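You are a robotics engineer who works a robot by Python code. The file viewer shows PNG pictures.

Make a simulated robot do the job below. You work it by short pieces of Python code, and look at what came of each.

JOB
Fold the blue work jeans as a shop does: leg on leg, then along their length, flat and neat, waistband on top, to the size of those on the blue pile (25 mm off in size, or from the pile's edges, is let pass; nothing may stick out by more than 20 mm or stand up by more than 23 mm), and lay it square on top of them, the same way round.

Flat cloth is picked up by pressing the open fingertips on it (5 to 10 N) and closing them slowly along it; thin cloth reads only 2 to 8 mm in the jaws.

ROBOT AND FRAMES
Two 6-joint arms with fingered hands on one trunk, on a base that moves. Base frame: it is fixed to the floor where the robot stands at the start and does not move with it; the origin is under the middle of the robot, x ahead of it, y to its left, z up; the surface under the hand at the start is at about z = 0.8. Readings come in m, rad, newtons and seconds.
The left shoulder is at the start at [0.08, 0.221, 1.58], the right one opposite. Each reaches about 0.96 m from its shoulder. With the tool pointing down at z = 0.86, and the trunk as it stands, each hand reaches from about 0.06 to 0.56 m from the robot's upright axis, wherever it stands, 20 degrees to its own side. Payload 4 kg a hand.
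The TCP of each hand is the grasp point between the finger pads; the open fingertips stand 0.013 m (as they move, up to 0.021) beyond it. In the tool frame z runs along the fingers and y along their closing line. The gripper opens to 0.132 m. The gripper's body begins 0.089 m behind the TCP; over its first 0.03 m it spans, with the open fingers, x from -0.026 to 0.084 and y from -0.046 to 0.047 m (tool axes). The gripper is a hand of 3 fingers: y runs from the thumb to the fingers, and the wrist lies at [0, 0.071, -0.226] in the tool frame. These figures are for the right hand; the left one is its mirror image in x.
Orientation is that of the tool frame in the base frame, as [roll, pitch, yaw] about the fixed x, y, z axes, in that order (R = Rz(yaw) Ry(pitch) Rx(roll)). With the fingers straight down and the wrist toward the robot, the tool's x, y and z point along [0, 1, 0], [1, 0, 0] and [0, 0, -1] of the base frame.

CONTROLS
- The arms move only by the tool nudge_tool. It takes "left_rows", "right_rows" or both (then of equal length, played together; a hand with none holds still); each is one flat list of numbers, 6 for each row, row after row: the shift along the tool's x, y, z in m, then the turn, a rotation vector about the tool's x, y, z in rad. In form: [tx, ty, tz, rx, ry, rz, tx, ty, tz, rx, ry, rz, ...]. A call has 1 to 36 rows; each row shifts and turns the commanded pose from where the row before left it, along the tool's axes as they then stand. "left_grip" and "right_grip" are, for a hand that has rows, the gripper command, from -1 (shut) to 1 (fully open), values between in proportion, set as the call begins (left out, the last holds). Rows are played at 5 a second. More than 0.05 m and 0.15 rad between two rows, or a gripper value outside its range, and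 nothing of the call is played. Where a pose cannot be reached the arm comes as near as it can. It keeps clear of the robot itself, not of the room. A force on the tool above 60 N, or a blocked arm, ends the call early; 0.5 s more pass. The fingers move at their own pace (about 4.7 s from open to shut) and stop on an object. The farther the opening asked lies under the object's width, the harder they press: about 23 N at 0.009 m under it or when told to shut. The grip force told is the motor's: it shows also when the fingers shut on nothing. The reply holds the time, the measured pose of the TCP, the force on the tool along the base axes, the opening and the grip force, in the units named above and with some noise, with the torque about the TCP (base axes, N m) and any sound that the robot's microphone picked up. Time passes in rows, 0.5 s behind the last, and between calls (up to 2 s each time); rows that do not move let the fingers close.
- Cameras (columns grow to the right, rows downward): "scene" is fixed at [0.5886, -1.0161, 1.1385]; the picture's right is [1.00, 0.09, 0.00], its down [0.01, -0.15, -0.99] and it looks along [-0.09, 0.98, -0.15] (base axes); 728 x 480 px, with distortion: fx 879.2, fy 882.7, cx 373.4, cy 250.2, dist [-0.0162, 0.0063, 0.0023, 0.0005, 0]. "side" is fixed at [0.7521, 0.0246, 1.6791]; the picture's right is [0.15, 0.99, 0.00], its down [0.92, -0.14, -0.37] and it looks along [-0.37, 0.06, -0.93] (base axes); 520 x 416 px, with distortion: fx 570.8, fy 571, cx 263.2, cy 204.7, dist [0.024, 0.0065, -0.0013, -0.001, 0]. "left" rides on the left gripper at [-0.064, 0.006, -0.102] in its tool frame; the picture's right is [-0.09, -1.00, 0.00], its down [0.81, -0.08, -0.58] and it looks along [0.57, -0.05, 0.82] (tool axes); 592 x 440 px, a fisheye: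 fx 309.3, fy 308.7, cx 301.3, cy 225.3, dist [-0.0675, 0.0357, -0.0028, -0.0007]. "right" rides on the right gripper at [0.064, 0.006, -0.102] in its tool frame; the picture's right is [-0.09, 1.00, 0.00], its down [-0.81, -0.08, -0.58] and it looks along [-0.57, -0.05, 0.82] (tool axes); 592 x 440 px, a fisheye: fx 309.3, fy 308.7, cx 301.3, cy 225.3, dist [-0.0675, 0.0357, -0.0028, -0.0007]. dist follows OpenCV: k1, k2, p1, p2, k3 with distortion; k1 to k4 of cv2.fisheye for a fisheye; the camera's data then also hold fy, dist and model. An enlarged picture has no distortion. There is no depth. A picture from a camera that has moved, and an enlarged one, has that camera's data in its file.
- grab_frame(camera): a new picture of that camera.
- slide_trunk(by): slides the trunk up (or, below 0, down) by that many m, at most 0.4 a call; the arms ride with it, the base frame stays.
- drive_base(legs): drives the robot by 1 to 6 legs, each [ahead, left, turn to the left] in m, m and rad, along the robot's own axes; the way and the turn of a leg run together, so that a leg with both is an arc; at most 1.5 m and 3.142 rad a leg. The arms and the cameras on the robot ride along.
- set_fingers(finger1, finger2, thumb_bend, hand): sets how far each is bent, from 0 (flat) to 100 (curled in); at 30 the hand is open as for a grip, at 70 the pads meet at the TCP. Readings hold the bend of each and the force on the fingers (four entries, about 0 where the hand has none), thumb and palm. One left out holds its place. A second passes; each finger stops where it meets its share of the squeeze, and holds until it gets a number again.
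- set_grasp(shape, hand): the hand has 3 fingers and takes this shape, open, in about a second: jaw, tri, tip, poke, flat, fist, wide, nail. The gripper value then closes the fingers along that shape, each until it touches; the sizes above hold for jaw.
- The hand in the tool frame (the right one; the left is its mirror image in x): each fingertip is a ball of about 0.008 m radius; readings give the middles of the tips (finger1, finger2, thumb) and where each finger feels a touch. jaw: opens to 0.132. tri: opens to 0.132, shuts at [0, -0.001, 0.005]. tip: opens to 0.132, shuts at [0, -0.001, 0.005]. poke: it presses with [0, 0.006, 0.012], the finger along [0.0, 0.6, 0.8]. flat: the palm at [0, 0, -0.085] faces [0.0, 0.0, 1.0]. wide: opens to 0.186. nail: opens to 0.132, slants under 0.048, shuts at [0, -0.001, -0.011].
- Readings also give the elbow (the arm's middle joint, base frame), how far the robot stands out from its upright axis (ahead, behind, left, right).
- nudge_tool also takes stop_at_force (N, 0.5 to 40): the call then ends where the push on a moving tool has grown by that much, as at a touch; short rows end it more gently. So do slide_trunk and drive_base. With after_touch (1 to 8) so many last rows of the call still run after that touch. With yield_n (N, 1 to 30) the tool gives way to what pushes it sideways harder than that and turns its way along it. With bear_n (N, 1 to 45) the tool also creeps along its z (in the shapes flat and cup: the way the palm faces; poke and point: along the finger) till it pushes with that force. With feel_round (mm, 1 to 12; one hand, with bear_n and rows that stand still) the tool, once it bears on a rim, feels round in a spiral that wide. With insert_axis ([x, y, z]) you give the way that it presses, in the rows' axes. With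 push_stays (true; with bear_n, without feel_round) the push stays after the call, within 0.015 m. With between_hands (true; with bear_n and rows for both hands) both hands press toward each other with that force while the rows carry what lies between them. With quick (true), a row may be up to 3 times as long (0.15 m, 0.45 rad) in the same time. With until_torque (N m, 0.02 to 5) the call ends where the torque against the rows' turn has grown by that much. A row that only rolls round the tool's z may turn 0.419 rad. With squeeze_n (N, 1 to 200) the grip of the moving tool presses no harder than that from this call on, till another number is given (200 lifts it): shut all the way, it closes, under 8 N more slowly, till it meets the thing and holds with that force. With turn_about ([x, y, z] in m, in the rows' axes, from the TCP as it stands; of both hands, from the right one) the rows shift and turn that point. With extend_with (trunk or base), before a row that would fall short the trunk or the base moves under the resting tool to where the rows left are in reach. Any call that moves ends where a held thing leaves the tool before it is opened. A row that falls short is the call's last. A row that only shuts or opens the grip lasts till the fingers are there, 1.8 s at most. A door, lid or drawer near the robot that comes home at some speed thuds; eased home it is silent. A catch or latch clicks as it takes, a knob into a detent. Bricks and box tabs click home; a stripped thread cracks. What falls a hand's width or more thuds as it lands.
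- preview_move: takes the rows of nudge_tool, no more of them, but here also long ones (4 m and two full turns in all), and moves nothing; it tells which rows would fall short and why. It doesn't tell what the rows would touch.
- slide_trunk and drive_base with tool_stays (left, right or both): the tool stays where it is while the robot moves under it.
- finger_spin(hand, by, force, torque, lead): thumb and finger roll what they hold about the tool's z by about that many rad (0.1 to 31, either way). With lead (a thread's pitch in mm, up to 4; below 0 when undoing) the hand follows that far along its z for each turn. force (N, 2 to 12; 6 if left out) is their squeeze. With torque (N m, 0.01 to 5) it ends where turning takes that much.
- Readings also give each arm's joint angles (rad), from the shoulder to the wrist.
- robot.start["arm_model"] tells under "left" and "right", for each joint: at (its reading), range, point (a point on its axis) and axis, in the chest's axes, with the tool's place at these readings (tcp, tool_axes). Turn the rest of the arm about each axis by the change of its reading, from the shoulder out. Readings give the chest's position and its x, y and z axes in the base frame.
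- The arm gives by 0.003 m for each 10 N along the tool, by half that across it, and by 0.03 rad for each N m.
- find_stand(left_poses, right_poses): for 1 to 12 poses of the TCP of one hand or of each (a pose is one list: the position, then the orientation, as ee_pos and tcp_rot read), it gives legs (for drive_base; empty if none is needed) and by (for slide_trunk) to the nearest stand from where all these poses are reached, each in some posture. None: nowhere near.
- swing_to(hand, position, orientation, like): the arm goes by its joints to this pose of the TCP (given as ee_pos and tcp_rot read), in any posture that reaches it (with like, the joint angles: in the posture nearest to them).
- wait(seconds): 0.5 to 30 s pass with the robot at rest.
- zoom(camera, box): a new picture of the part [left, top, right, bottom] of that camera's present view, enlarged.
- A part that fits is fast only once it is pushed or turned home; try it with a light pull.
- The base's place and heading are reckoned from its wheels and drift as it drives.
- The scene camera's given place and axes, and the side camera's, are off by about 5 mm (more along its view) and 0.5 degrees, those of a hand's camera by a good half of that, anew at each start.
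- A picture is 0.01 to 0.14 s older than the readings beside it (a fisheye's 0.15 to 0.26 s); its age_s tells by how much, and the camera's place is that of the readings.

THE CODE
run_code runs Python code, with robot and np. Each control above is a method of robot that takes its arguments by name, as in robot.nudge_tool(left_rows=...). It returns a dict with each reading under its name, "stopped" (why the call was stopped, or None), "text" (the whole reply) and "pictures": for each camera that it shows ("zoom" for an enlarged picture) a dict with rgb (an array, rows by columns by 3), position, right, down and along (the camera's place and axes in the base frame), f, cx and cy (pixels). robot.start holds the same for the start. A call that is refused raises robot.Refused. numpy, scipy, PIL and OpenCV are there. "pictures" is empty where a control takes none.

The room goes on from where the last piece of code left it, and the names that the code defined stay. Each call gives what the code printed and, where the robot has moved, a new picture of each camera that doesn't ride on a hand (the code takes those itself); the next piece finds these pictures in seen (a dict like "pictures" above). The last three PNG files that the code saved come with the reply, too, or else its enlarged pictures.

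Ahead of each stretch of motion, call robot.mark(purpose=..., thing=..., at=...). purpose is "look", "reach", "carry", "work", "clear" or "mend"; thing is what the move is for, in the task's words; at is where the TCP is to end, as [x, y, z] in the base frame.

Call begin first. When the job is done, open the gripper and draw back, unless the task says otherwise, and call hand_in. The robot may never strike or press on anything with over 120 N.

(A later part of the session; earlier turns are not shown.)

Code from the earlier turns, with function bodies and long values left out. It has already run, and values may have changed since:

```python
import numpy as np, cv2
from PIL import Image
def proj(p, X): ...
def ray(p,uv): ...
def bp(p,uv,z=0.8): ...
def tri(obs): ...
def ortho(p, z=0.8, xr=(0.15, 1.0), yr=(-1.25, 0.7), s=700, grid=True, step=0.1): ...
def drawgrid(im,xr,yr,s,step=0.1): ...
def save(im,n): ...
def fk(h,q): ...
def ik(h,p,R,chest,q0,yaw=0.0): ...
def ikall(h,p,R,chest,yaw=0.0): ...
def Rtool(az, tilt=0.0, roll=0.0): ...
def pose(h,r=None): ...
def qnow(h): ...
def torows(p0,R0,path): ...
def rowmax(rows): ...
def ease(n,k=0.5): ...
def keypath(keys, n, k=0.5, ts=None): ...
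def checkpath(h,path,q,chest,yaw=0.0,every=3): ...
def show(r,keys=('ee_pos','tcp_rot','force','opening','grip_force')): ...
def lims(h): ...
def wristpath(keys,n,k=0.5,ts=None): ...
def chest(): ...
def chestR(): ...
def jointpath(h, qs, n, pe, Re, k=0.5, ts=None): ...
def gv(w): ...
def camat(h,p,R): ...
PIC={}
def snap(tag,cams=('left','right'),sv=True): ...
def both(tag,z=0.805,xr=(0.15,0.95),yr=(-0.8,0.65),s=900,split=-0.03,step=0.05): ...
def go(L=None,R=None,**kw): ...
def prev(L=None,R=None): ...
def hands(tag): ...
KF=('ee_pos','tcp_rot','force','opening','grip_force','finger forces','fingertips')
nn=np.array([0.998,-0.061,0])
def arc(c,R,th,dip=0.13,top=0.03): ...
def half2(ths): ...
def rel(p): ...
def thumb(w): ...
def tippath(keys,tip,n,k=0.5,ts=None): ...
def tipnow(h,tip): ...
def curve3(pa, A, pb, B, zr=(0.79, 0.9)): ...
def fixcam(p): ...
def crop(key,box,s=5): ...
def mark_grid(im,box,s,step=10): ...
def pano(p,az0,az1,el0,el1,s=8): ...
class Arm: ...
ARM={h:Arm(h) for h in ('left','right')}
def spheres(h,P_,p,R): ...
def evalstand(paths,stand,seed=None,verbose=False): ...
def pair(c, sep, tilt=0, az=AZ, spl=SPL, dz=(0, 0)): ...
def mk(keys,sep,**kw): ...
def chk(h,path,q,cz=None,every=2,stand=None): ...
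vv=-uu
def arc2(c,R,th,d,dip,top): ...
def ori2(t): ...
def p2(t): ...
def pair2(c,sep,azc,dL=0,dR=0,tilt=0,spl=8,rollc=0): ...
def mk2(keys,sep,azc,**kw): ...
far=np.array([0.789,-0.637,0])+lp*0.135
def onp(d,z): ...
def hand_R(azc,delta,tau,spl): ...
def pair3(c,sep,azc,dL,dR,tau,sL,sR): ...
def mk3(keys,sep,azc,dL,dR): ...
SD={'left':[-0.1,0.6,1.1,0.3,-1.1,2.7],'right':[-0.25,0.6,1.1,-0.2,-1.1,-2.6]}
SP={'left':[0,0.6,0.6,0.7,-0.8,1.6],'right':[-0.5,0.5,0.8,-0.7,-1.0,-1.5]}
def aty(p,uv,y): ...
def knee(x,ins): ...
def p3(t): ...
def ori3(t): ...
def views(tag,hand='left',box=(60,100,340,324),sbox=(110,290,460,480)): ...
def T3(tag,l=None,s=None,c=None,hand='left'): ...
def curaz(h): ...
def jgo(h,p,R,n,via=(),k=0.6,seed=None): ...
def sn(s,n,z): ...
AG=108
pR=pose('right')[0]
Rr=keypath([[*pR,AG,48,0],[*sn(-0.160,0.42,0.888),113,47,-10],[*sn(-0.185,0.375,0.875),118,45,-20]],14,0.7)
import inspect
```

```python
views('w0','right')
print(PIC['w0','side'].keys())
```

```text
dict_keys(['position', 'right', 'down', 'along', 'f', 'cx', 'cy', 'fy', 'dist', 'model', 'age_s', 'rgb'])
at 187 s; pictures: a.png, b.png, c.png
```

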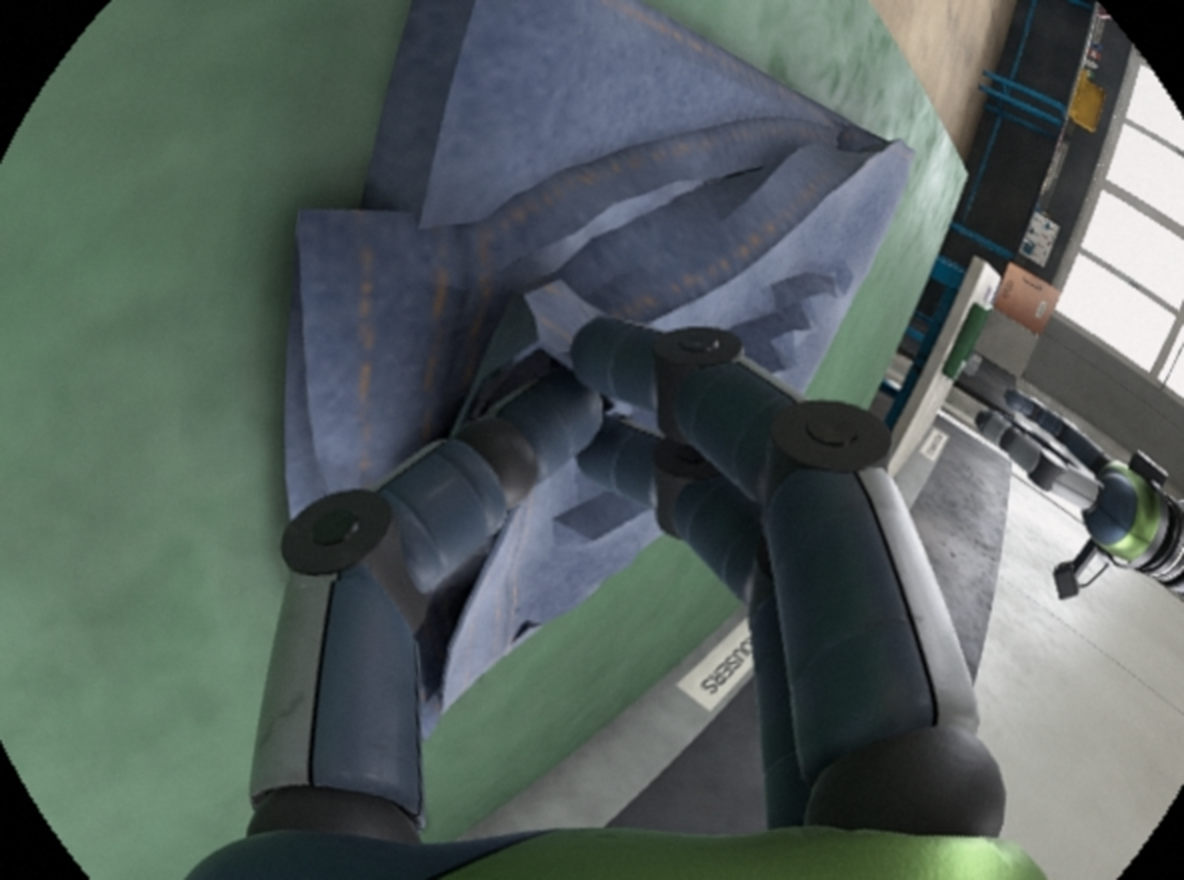

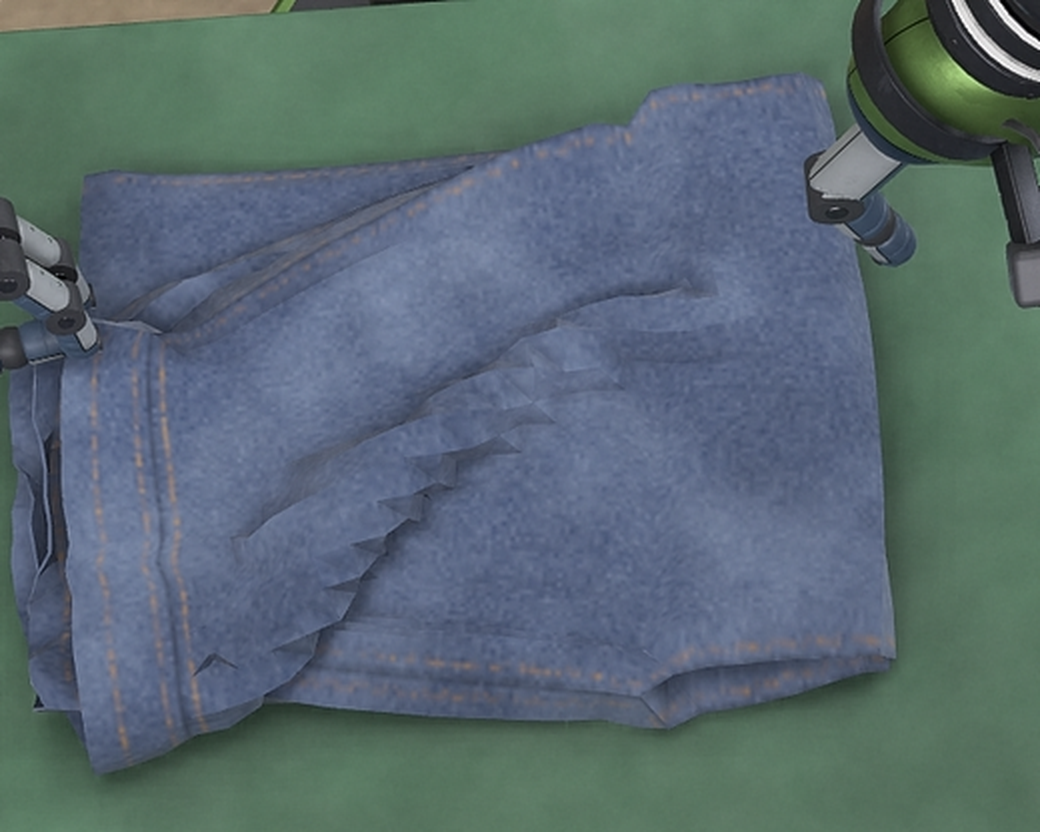

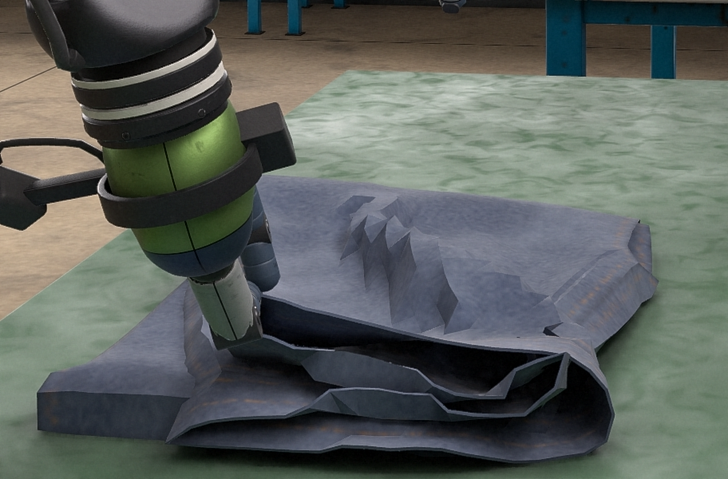

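```python
p,R=pose('right')
tg=sn(-0.205,0.348,0.856)
robot.mark(purpose='mend',thing='blue work jeans',at=[float(v) for v in tg])
path=keypath([[*p,118,45,-20],[*(0.5*(p+tg)+np.array([0,0,0.004])),116,45,-20],[*tg,114,45,-20]],6)
r=show(go(R=path))
views('w1','right')
```

```text
t 188.7 stopped: None
  left {'ee_pos': [0.4197, 0.1701, 0.9705], 'tcp_rot': [2.969, -0.007, 3.078], 'force': [-0.6, 0.2, -0.4], 'opening': 0.0698, 'grip_force': 0.1}
  right {'ee_pos': [0.3346, -0.2262, 0.8557], 'tcp_rot': [2.324, 0.247, -2.972], 'force': [3.5, 2.2, 0.8], 'opening': 0.0, 'grip_force': 14.4}
  chest [0.002, -0.0001, 1.5254] base [0.001, -0.0006, 0.0]
at 189 s; pictures: scene, side, a.png, b.png, c.png
```

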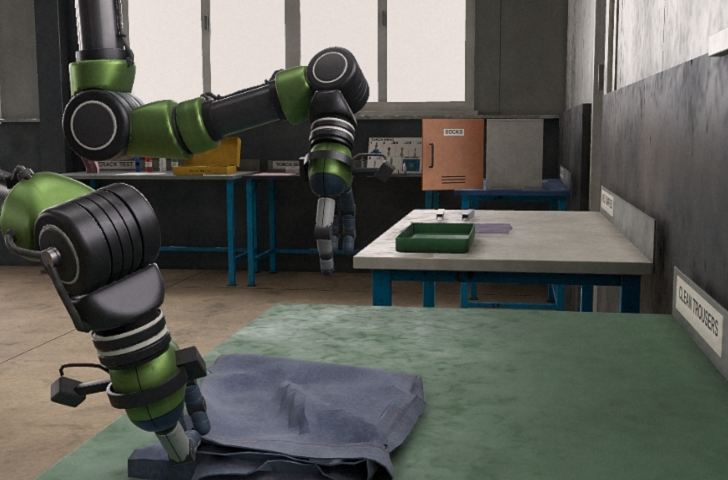

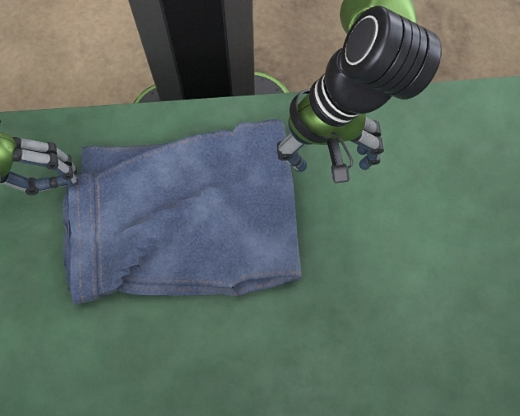

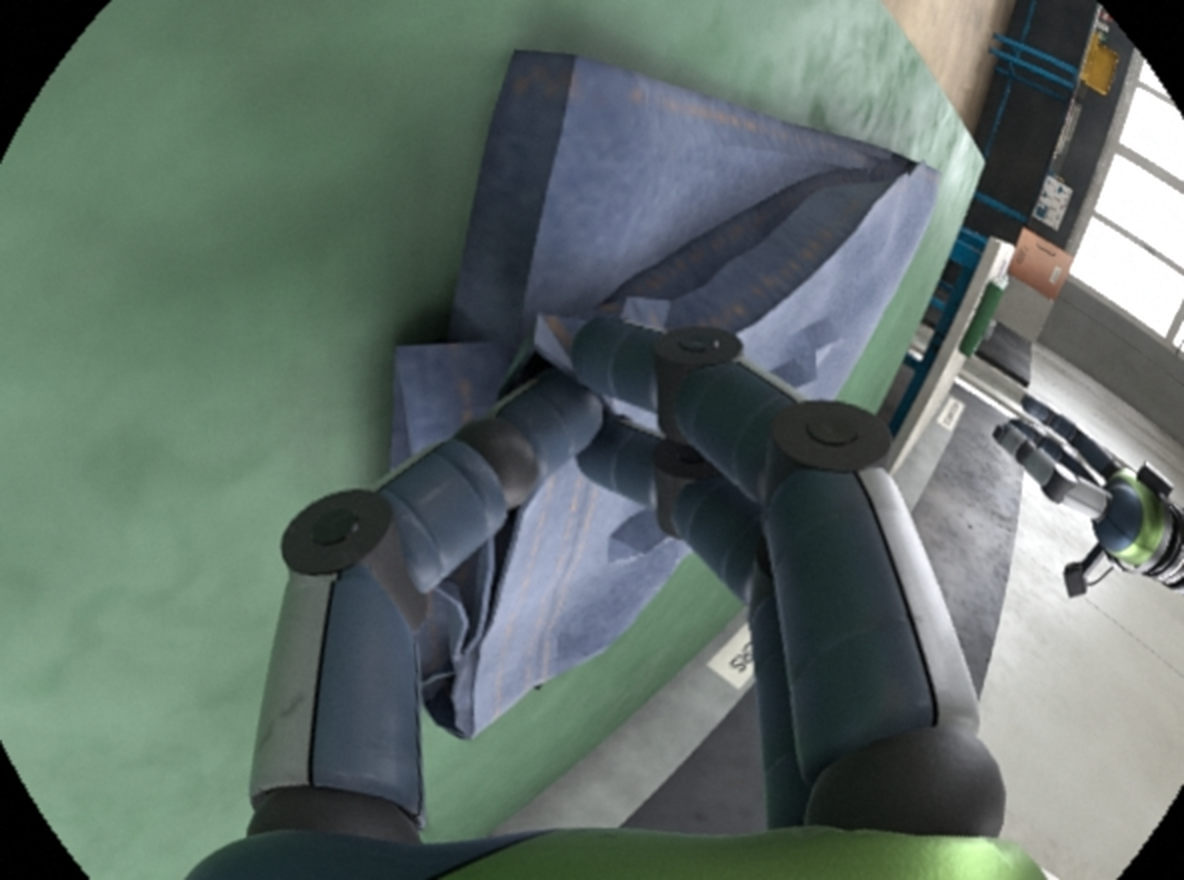

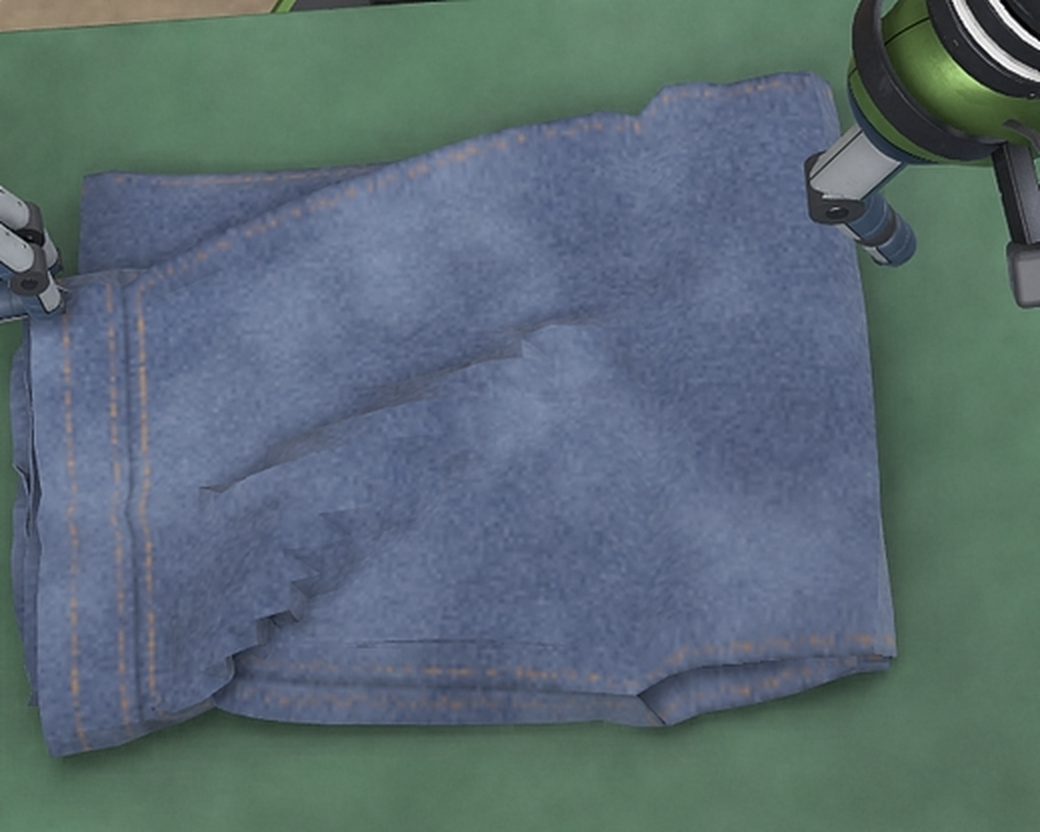

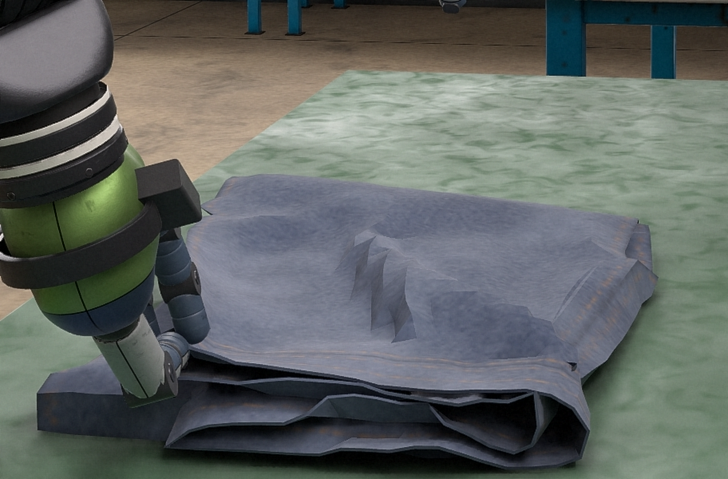

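```python
p,R=pose('right')
tg=sn(-0.214,0.338,0.848)
robot.mark(purpose='mend',thing='blue work jeans',at=[float(v) for v in tg])
path=keypath([[*p,114,45,-20],[*tg,112,46,-18]],3)
r=show(go(R=path))
views('w2','right')
```

```text
t 189.7 stopped: None
  left {'ee_pos': [0.4198, 0.1701, 0.9705], 'tcp_rot': [2.969, -0.007, 3.078], 'force': [-1.0, 0.0, -0.9], 'opening': 0.0698, 'grip_force': 0.1}
  right {'ee_pos': [0.3249, -0.2335, 0.8483], 'tcp_rot': [2.313, 0.22, -2.981], 'force': [3.4, 3.2, 0.6], 'opening': 0.0, 'grip_force': 13.9}
  chest [0.0021, -0.0, 1.5254] base [0.001, -0.0006, 0.0]
at 190 s; pictures: scene, side, a.png, b.png, c.png
```

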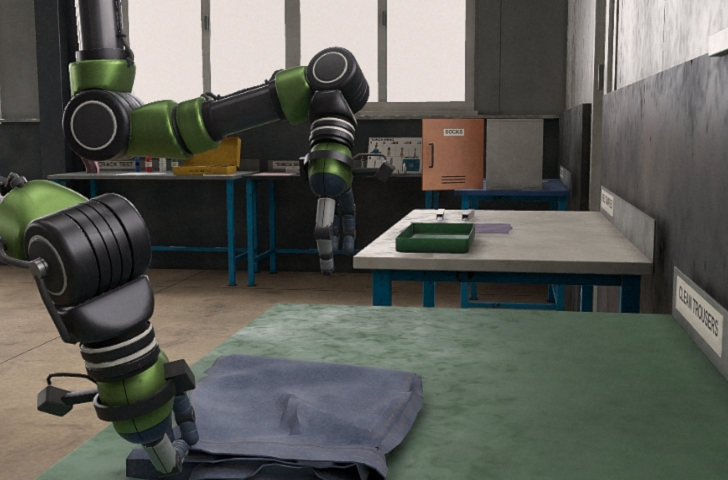

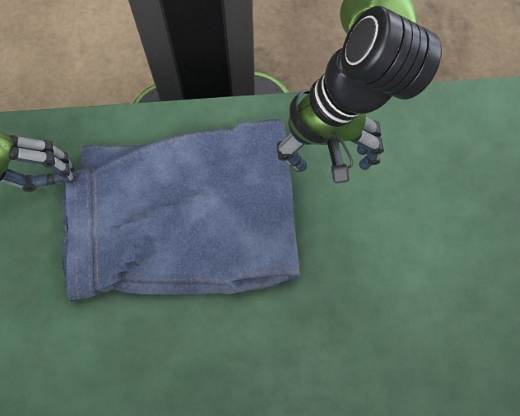

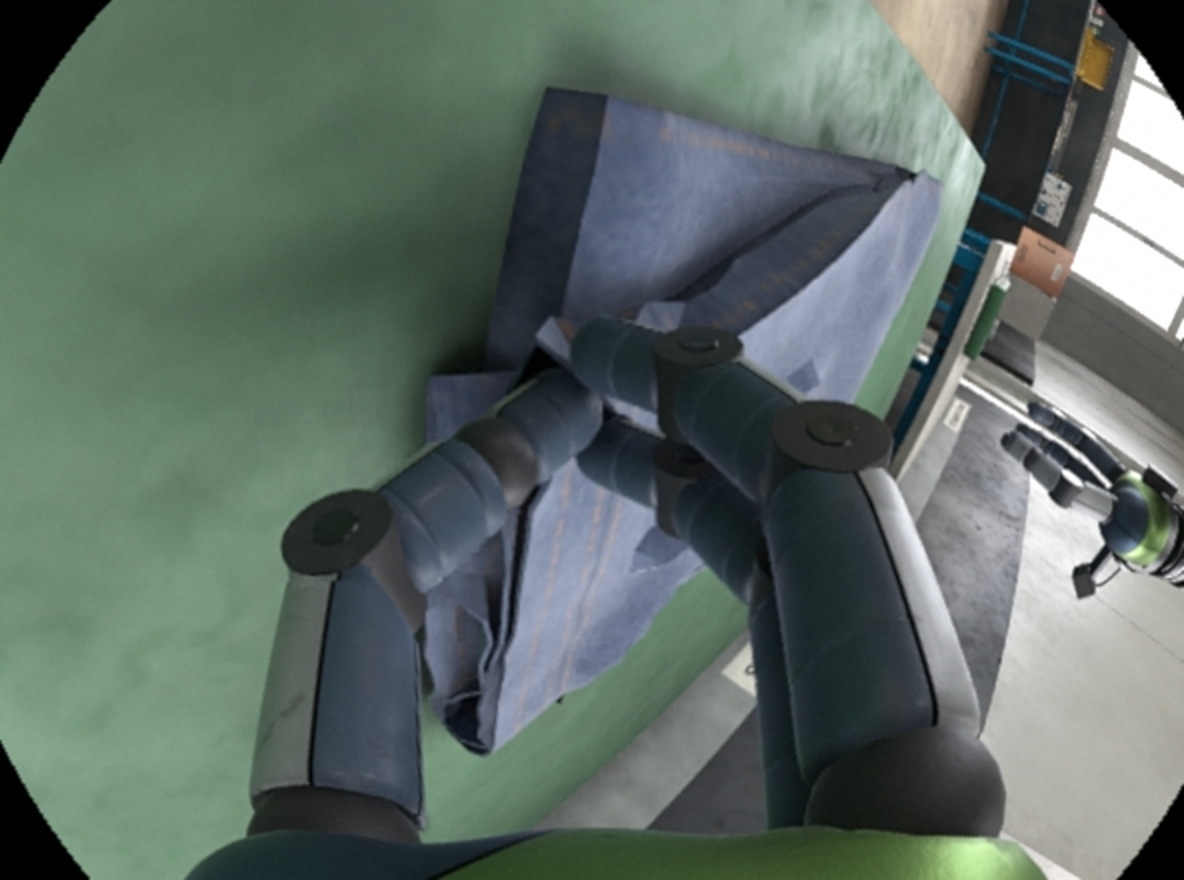

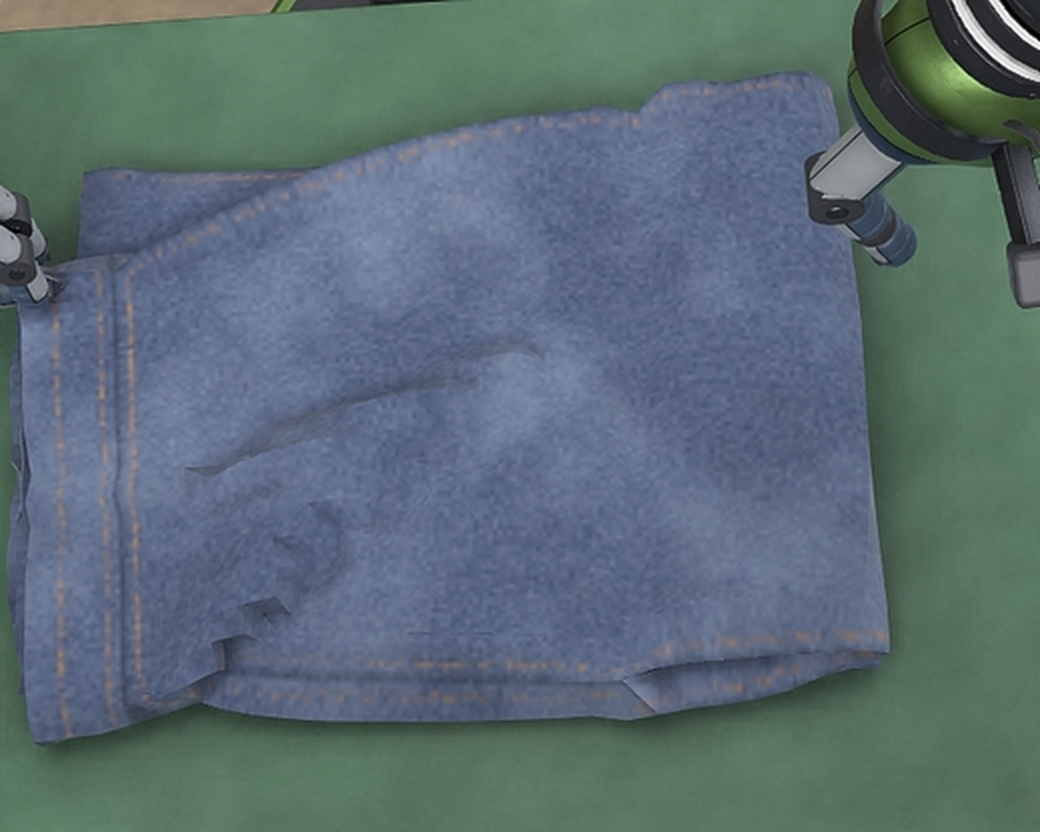

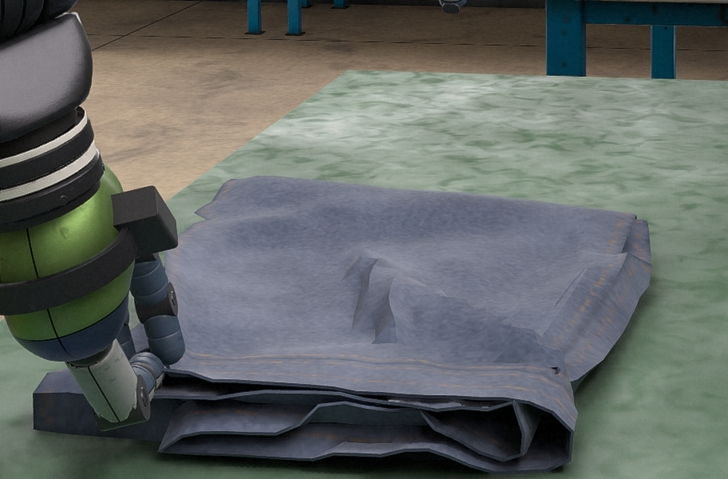

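```python
p,R=pose('right')
th0=p+R@thumb(0.0)
path=[]
for i in range(1,6):
    w=min(0.028,0.0056*i); path.append((th0-R@thumb(w),R))
p1=path[-1][0]
end=p1+np.array([0.02,-0.07,0.035])
path+=keypath([[*p1,112,46,-18],[*(p1+np.array([0.003,-0.025,0.003])),112,46,-18],[*end,108,42,-12]],6)
robot.mark(purpose='clear',thing='blue work jeans',at=[float(v) for v in end])
r=show(go(R=path,right_grip=gv(0.03)))
views('w3','right')
```

```text
t 192.4 stopped: None
  left {'ee_pos': [0.4197, 0.1699, 0.9706], 'tcp_rot': [2.969, -0.007, 3.078], 'force': [-0.6, 0.3, -0.7], 'opening': 0.0698, 'grip_force': 0.0}
  right {'ee_pos': [0.3403, -0.2949, 0.8933], 'tcp_rot': [2.4, 0.149, -2.978], 'force': [0.9, 1.7, -0.3], 'opening': 0.031, 'grip_force': 0.0}
  chest [0.002, -0.0004, 1.5254] base [0.001, -0.0006, 0.0]
at 192 s; pictures: scene, side, a.png, b.png, c.png
```

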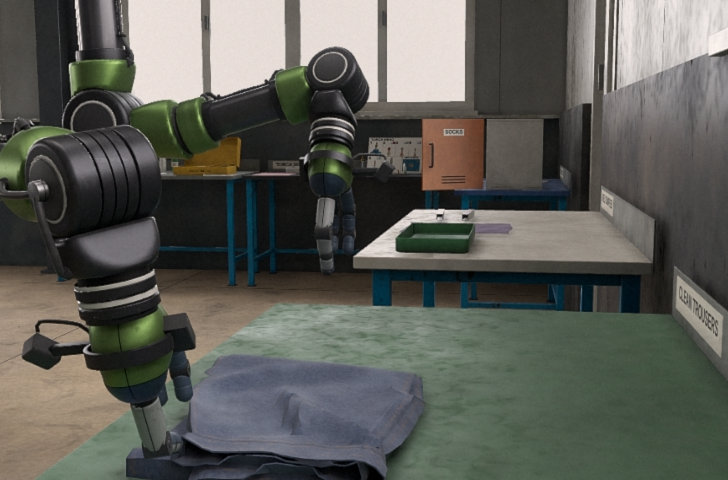

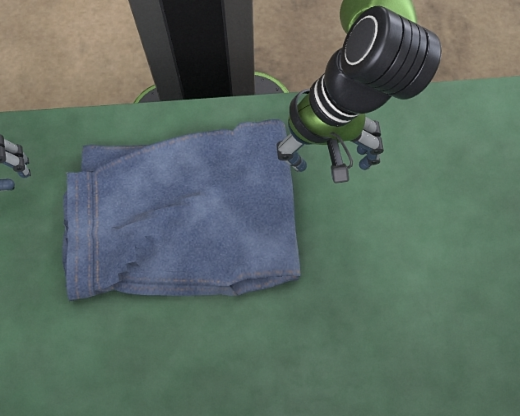

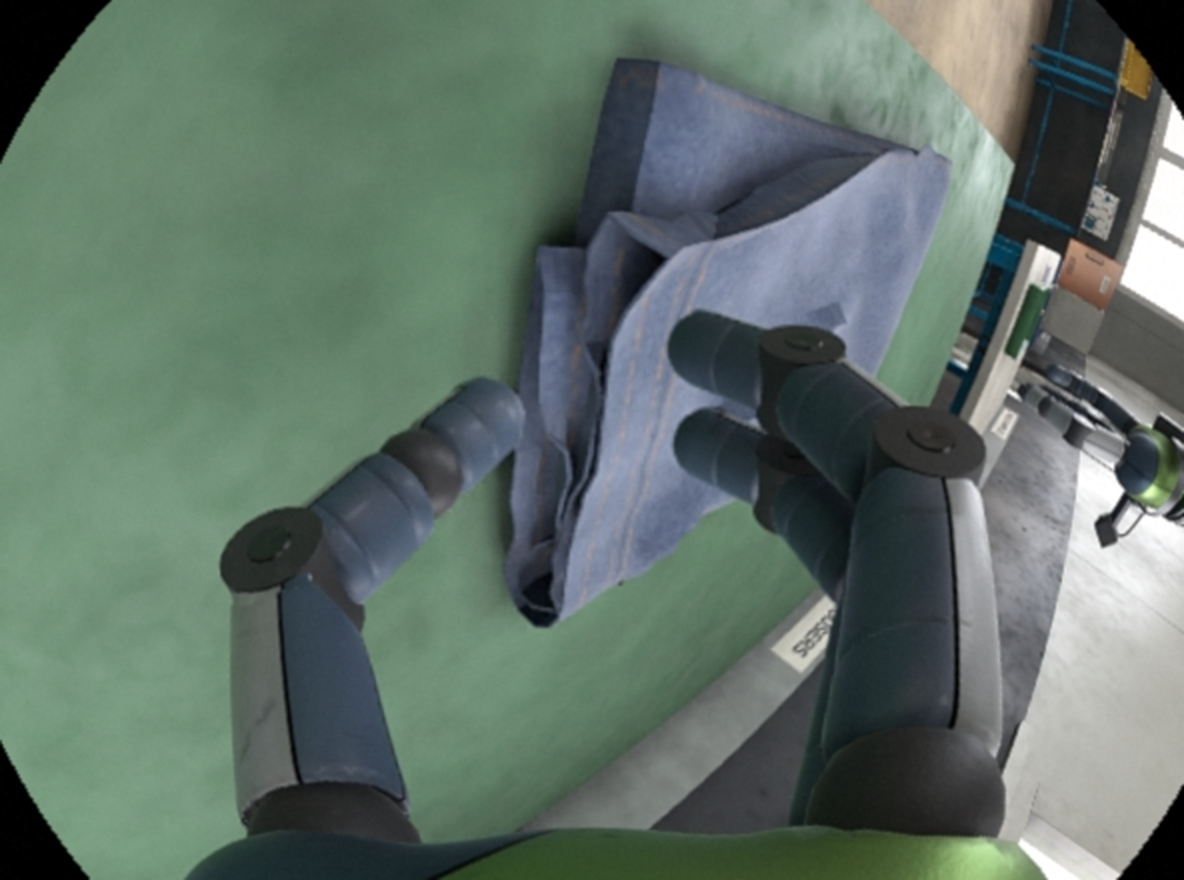

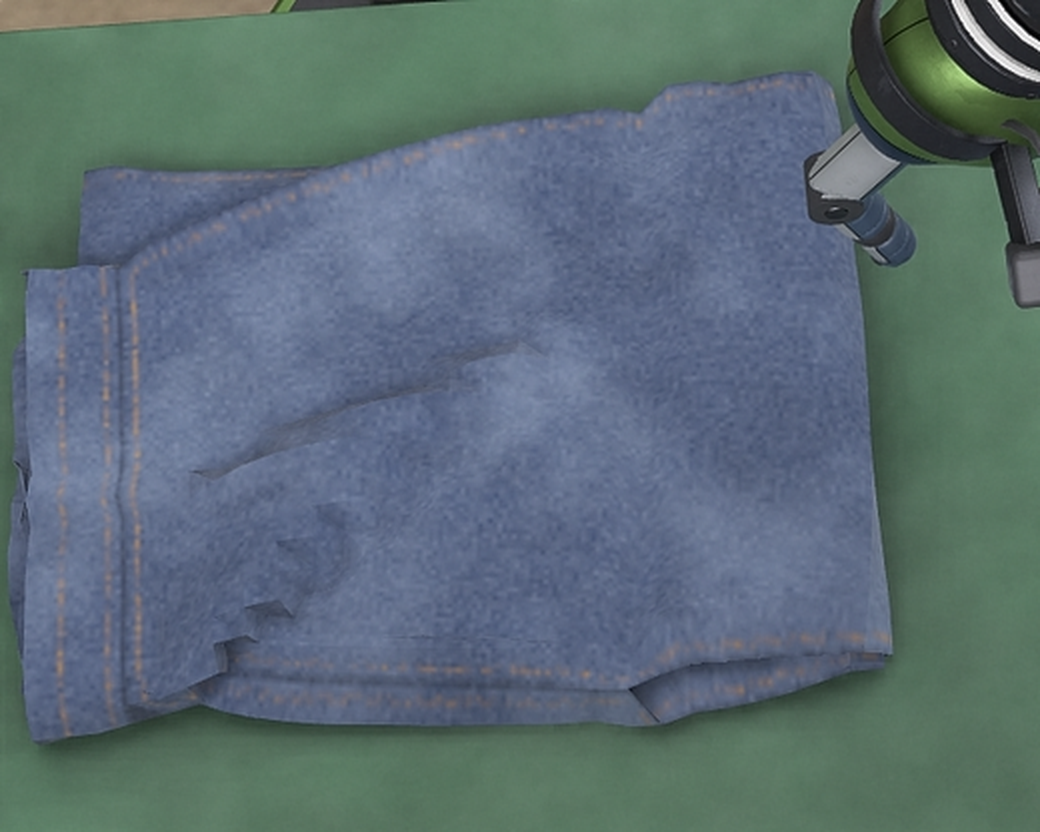

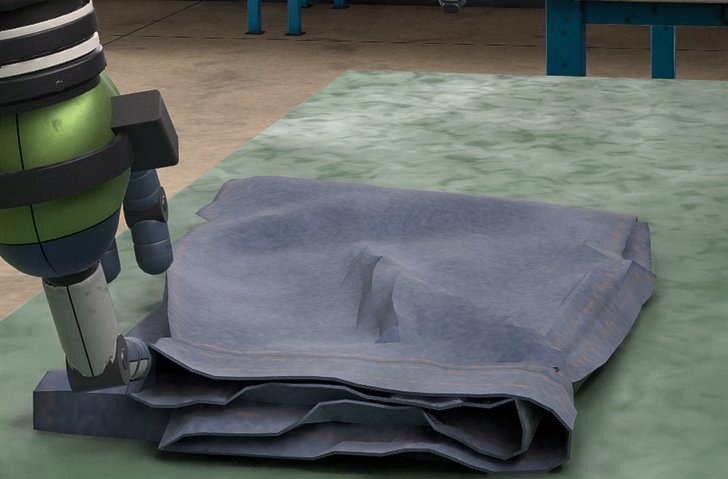

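```python
for nm,kw in dict(C2top=dict(l=(668,258),s=(27,270),c=(150,340)),
  C1=dict(l=(538,246),c=(160,449)),
  Btop=dict(s=(35,742),c=(570,420)),
  knee_top=dict(l=(660,63),s=(86,171),c=(48,372)),
  foldB_out=dict(s=(892,655),c=(636,216)),
  crotch=dict(s=(628,686),c=(632,260)),
  crotch_low=dict(s=(661,723),c=(656,274)),
  pleat=dict(s=(222,673),c=(556,369)),
  ridge0=dict(s=(190,471),c=(375,343)),
  ).items():
    X,e=T3('w3',hand='right',**kw); print(nm,X,'s %.3f n %.3f'%(X@vv,X@nn),e)
z=fixcam(robot.zoom(camera='scene',box=[110,400,400,480])['pictures']['zoom']); print(z['rgb'].shape)
PIC['w3','cz2']=z
Image.fromarray(z['rgb']).resize((z['rgb'].shape[1]*2,z['rgb'].shape[0]*2),Image.LANCZOS).save('a.png')
z=robot.zoom(camera='right',box=[220,60,400,330])['pictures']['zoom']; PIC['w3','rz']=z
Image.fromarray(z['rgb']).resize((z['rgb'].shape[1]*2,z['rgb'].shape[0]*2),Image.LANCZOS).save('b.png')
snap('w3',cams=('left',),sv=False); Image.fromarray(PIC['w3','left']['rgb']).resize((1184,880),Image.LANCZOS).save('c.png')
```

```text
C2top [ 0.327 -0.228  0.851] s -0.207 n 0.340 [0.003 0.002 0.002]
C1 [ 0.336 -0.245  0.807] s -0.224 n 0.350 [0.001 0.001]
Btop [ 0.524 -0.236  0.825] s -0.204 n 0.537 [0.001 0.001]
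knee_top [ 0.268 -0.209  0.824] s -0.192 n 0.280 [0.007 0.003 0.006]
foldB_out [0.538 0.114 0.822] s 0.147 n 0.530 [0.003 0.003]
crotch [0.538 0.005 0.827] s 0.038 n 0.537 [0. 0.]
crotch_low [0.552 0.016 0.815] s 0.050 n 0.550 [0.001 0.001]
pleat [ 0.508 -0.16   0.821] s -0.129 n 0.517 [0.002 0.002]
ridge0 [ 0.421 -0.166  0.833] s -0.140 n 0.430 [0. 0.]
(479, 728, 3)
at 192 s; pictures: a.png, b.png, c.png
```

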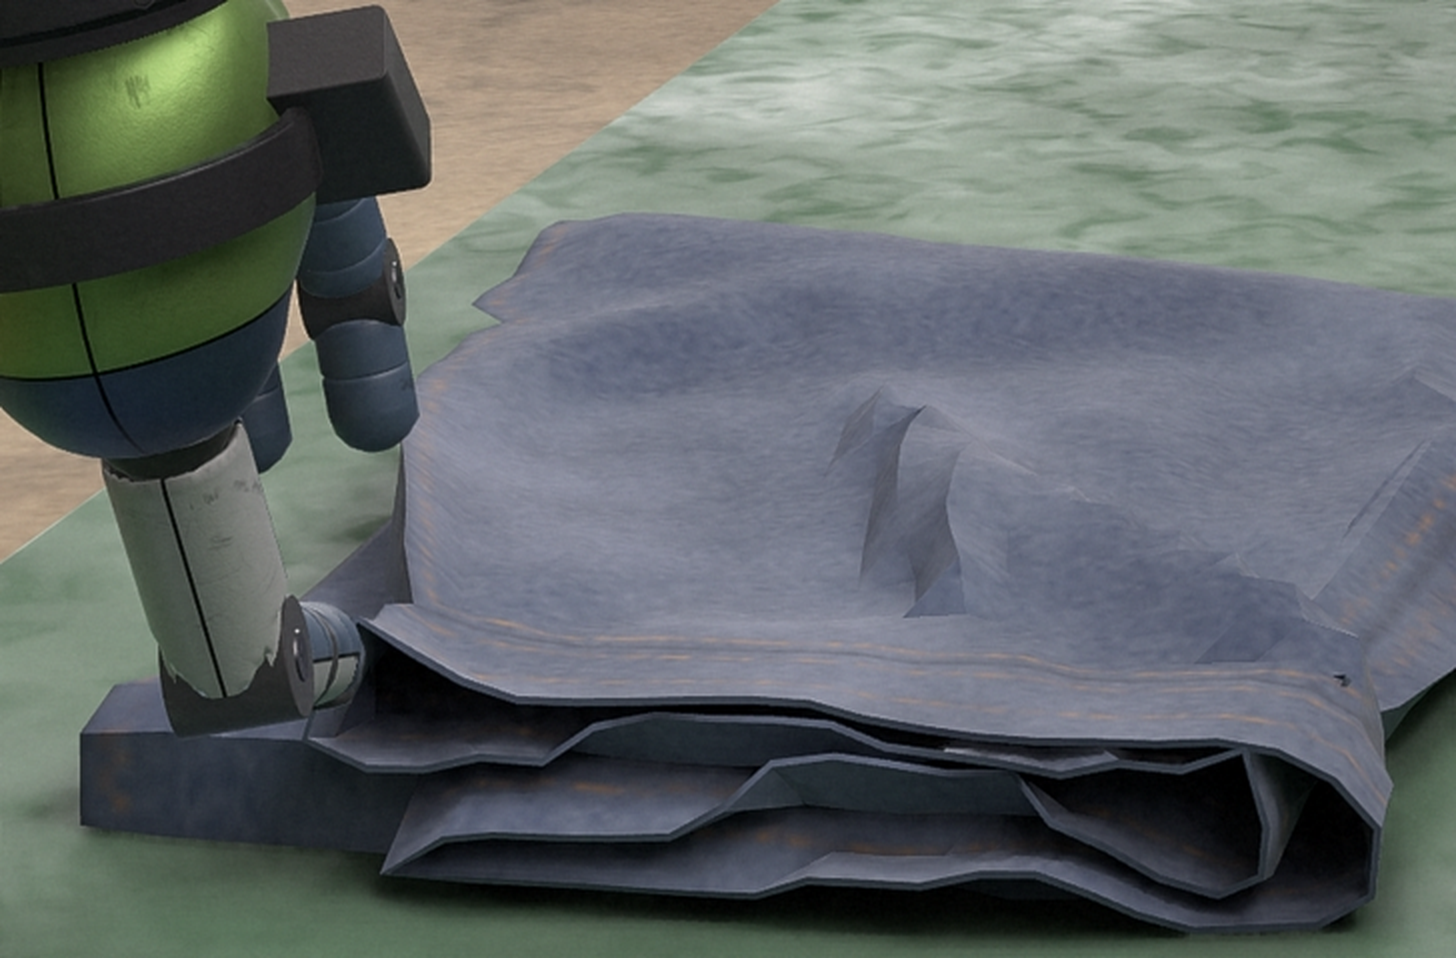

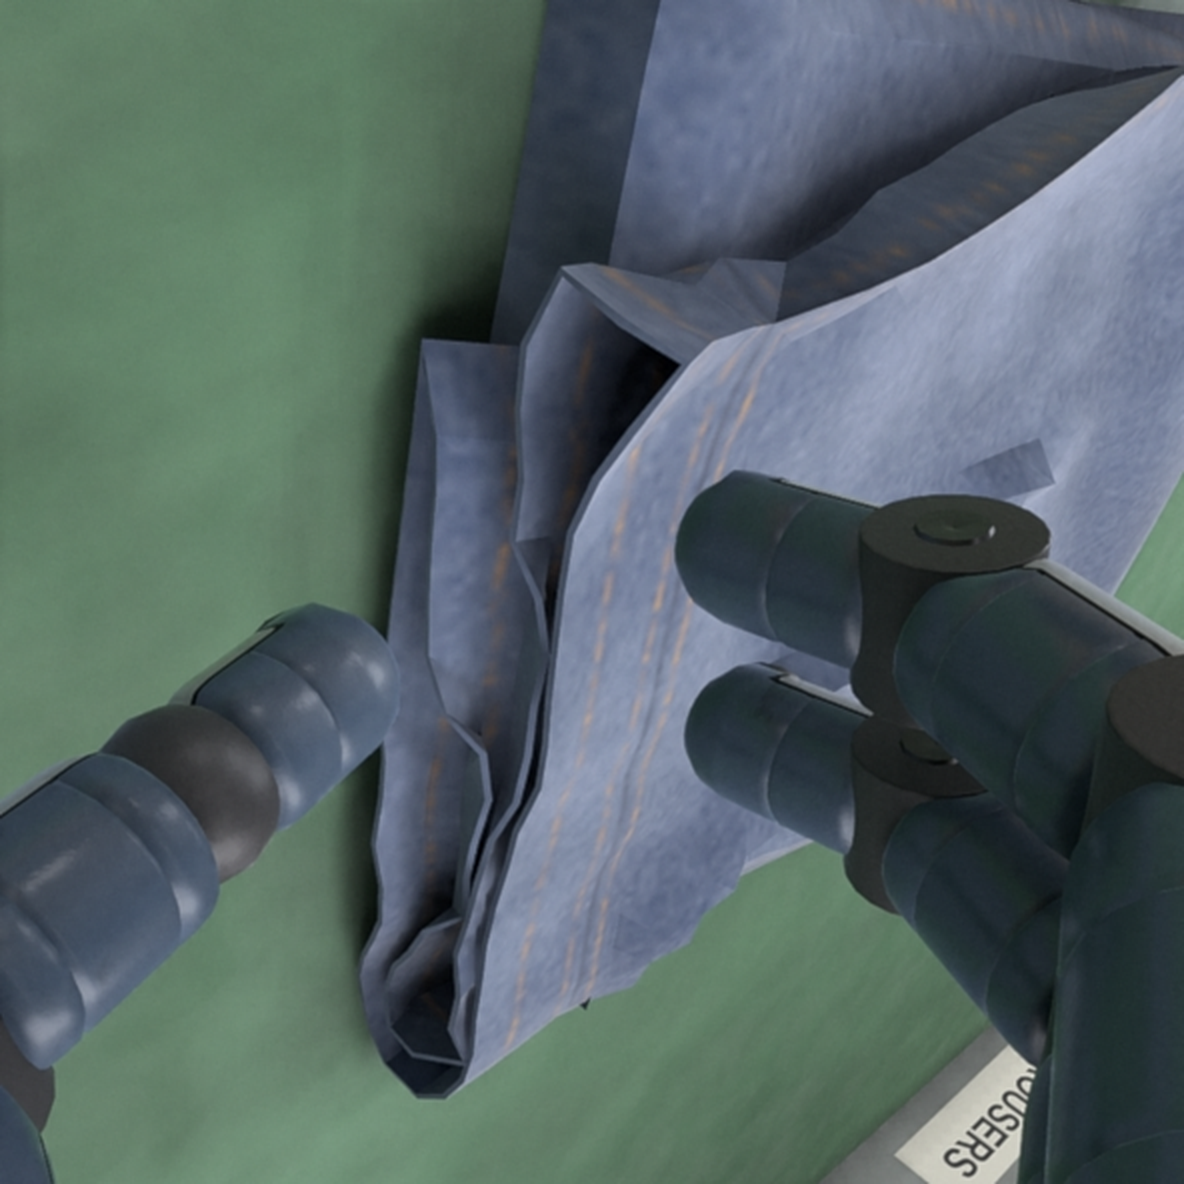

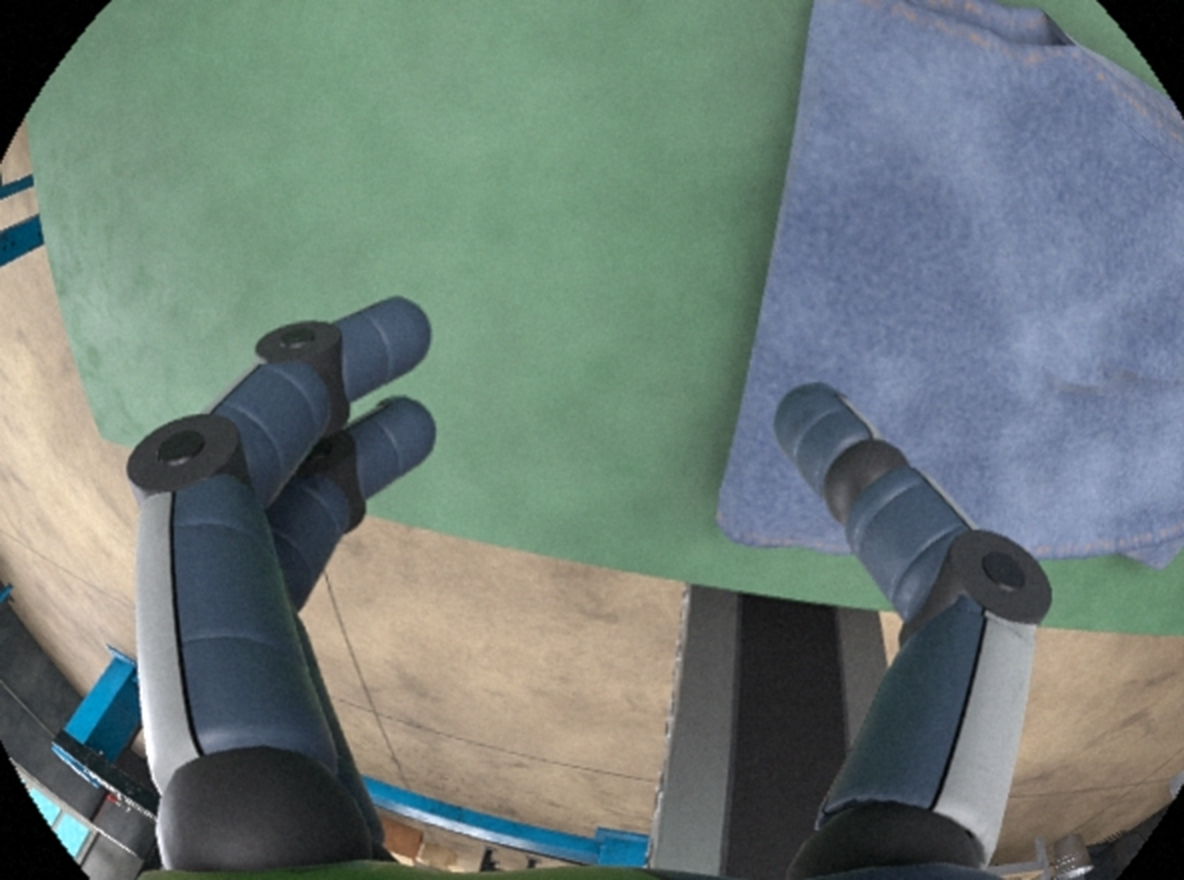

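```python
def T2(a,b):
    X,e=tri([(PIC['w3','rz'],(np.array(a)+0.5)/2-0.5),(PIC['w3','cz2'],(np.array(b)+0.5)/2-0.5)]); return X,e
for nm,(a,b) in dict(V0=((563,268),(308,740)),V1=((700,345),(363,620)),V2=((592,490),(515,699)),F2a=((521,350),(362,770)),F2lip0=((514,540),(545,763)),F2lip1=((548,640),(650,714)),
   F1lip0=((430,658),(670,836)),F1lip1=((483,755),(775,762)),C1=((422,341),(382,874)),Floop_top=((462,1062),(1243,750)),Bloop_mid=((420,1098),(1380,826)),Bloop_bot=((362,985),(1190,930)),V1in=((775,322),(412,603))).items():
    X,e=T2(a,b); print(nm,X,'s %.3f n %.3f'%(X@vv,X@nn),np.round(e,4))
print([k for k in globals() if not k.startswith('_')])
print(qnow('left'),qnow('right')); print(ARM['left'].lo,ARM['left'].hi); print(ARM['right'].lo,ARM['right'].hi)
print(SD,SP,far)
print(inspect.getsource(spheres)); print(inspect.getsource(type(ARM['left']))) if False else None
```

```text
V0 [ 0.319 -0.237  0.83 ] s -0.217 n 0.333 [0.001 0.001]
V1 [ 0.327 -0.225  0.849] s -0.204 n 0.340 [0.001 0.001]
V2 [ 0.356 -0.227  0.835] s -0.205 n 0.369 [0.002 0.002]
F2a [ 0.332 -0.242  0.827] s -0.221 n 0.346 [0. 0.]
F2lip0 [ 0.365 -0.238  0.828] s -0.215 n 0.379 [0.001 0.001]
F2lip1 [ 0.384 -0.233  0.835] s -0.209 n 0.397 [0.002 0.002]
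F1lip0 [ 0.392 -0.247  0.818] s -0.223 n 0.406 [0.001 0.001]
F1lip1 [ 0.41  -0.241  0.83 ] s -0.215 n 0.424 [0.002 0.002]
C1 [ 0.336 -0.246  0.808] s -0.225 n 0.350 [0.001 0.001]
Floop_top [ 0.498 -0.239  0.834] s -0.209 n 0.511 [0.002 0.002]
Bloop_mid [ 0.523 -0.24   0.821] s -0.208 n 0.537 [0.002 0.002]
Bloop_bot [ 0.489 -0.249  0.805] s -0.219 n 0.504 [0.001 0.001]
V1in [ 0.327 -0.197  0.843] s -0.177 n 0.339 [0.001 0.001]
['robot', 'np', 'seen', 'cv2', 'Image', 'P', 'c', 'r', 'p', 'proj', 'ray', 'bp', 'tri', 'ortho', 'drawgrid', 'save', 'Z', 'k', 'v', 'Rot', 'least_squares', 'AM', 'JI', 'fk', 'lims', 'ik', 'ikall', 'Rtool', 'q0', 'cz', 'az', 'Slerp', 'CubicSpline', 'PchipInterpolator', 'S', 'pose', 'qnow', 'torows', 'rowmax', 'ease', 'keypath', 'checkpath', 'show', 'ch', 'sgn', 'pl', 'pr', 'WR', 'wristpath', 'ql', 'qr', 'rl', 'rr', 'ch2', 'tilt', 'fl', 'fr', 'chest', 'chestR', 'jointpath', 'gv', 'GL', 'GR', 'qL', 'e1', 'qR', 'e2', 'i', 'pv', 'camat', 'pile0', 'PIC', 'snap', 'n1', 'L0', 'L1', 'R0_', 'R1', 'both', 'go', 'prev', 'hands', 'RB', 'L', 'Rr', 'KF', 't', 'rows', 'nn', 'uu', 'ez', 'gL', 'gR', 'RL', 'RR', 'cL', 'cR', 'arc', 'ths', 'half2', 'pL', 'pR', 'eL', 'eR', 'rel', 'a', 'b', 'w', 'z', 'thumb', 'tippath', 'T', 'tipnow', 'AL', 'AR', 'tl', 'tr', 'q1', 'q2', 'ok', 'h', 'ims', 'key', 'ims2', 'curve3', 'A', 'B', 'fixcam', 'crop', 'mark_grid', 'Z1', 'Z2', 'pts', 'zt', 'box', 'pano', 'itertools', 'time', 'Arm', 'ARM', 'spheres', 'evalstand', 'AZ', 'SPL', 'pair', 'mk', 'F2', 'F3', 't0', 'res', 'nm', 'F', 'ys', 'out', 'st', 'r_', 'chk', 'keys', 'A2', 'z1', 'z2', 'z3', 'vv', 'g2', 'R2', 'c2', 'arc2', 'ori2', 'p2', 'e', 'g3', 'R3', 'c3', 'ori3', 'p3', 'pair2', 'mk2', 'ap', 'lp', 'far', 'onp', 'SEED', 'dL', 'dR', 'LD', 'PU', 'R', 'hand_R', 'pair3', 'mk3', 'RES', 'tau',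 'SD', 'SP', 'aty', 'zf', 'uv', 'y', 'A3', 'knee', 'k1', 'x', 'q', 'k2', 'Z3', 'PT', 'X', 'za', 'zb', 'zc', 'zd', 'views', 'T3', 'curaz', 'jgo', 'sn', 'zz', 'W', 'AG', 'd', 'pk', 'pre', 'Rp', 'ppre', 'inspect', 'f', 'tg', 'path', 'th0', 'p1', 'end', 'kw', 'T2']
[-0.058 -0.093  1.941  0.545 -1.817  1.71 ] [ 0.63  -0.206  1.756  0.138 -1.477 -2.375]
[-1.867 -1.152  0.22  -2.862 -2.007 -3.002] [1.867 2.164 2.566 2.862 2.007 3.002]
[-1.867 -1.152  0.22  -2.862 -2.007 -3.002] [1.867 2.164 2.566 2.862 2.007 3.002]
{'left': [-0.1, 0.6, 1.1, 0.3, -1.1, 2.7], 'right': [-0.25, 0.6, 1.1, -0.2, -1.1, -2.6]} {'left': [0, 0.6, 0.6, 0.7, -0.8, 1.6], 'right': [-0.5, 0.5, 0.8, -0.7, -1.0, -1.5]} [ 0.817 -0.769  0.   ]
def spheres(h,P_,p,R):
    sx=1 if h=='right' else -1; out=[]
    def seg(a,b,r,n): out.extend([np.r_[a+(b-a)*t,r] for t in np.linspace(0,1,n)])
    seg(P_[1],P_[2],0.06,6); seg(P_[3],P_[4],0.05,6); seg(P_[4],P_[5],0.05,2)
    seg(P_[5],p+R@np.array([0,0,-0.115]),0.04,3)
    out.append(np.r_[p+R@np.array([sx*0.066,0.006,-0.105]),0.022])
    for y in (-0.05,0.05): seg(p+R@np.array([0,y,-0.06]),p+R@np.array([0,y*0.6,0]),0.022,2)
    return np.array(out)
at 192 s; pictures: none, as the robot has not moved
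```

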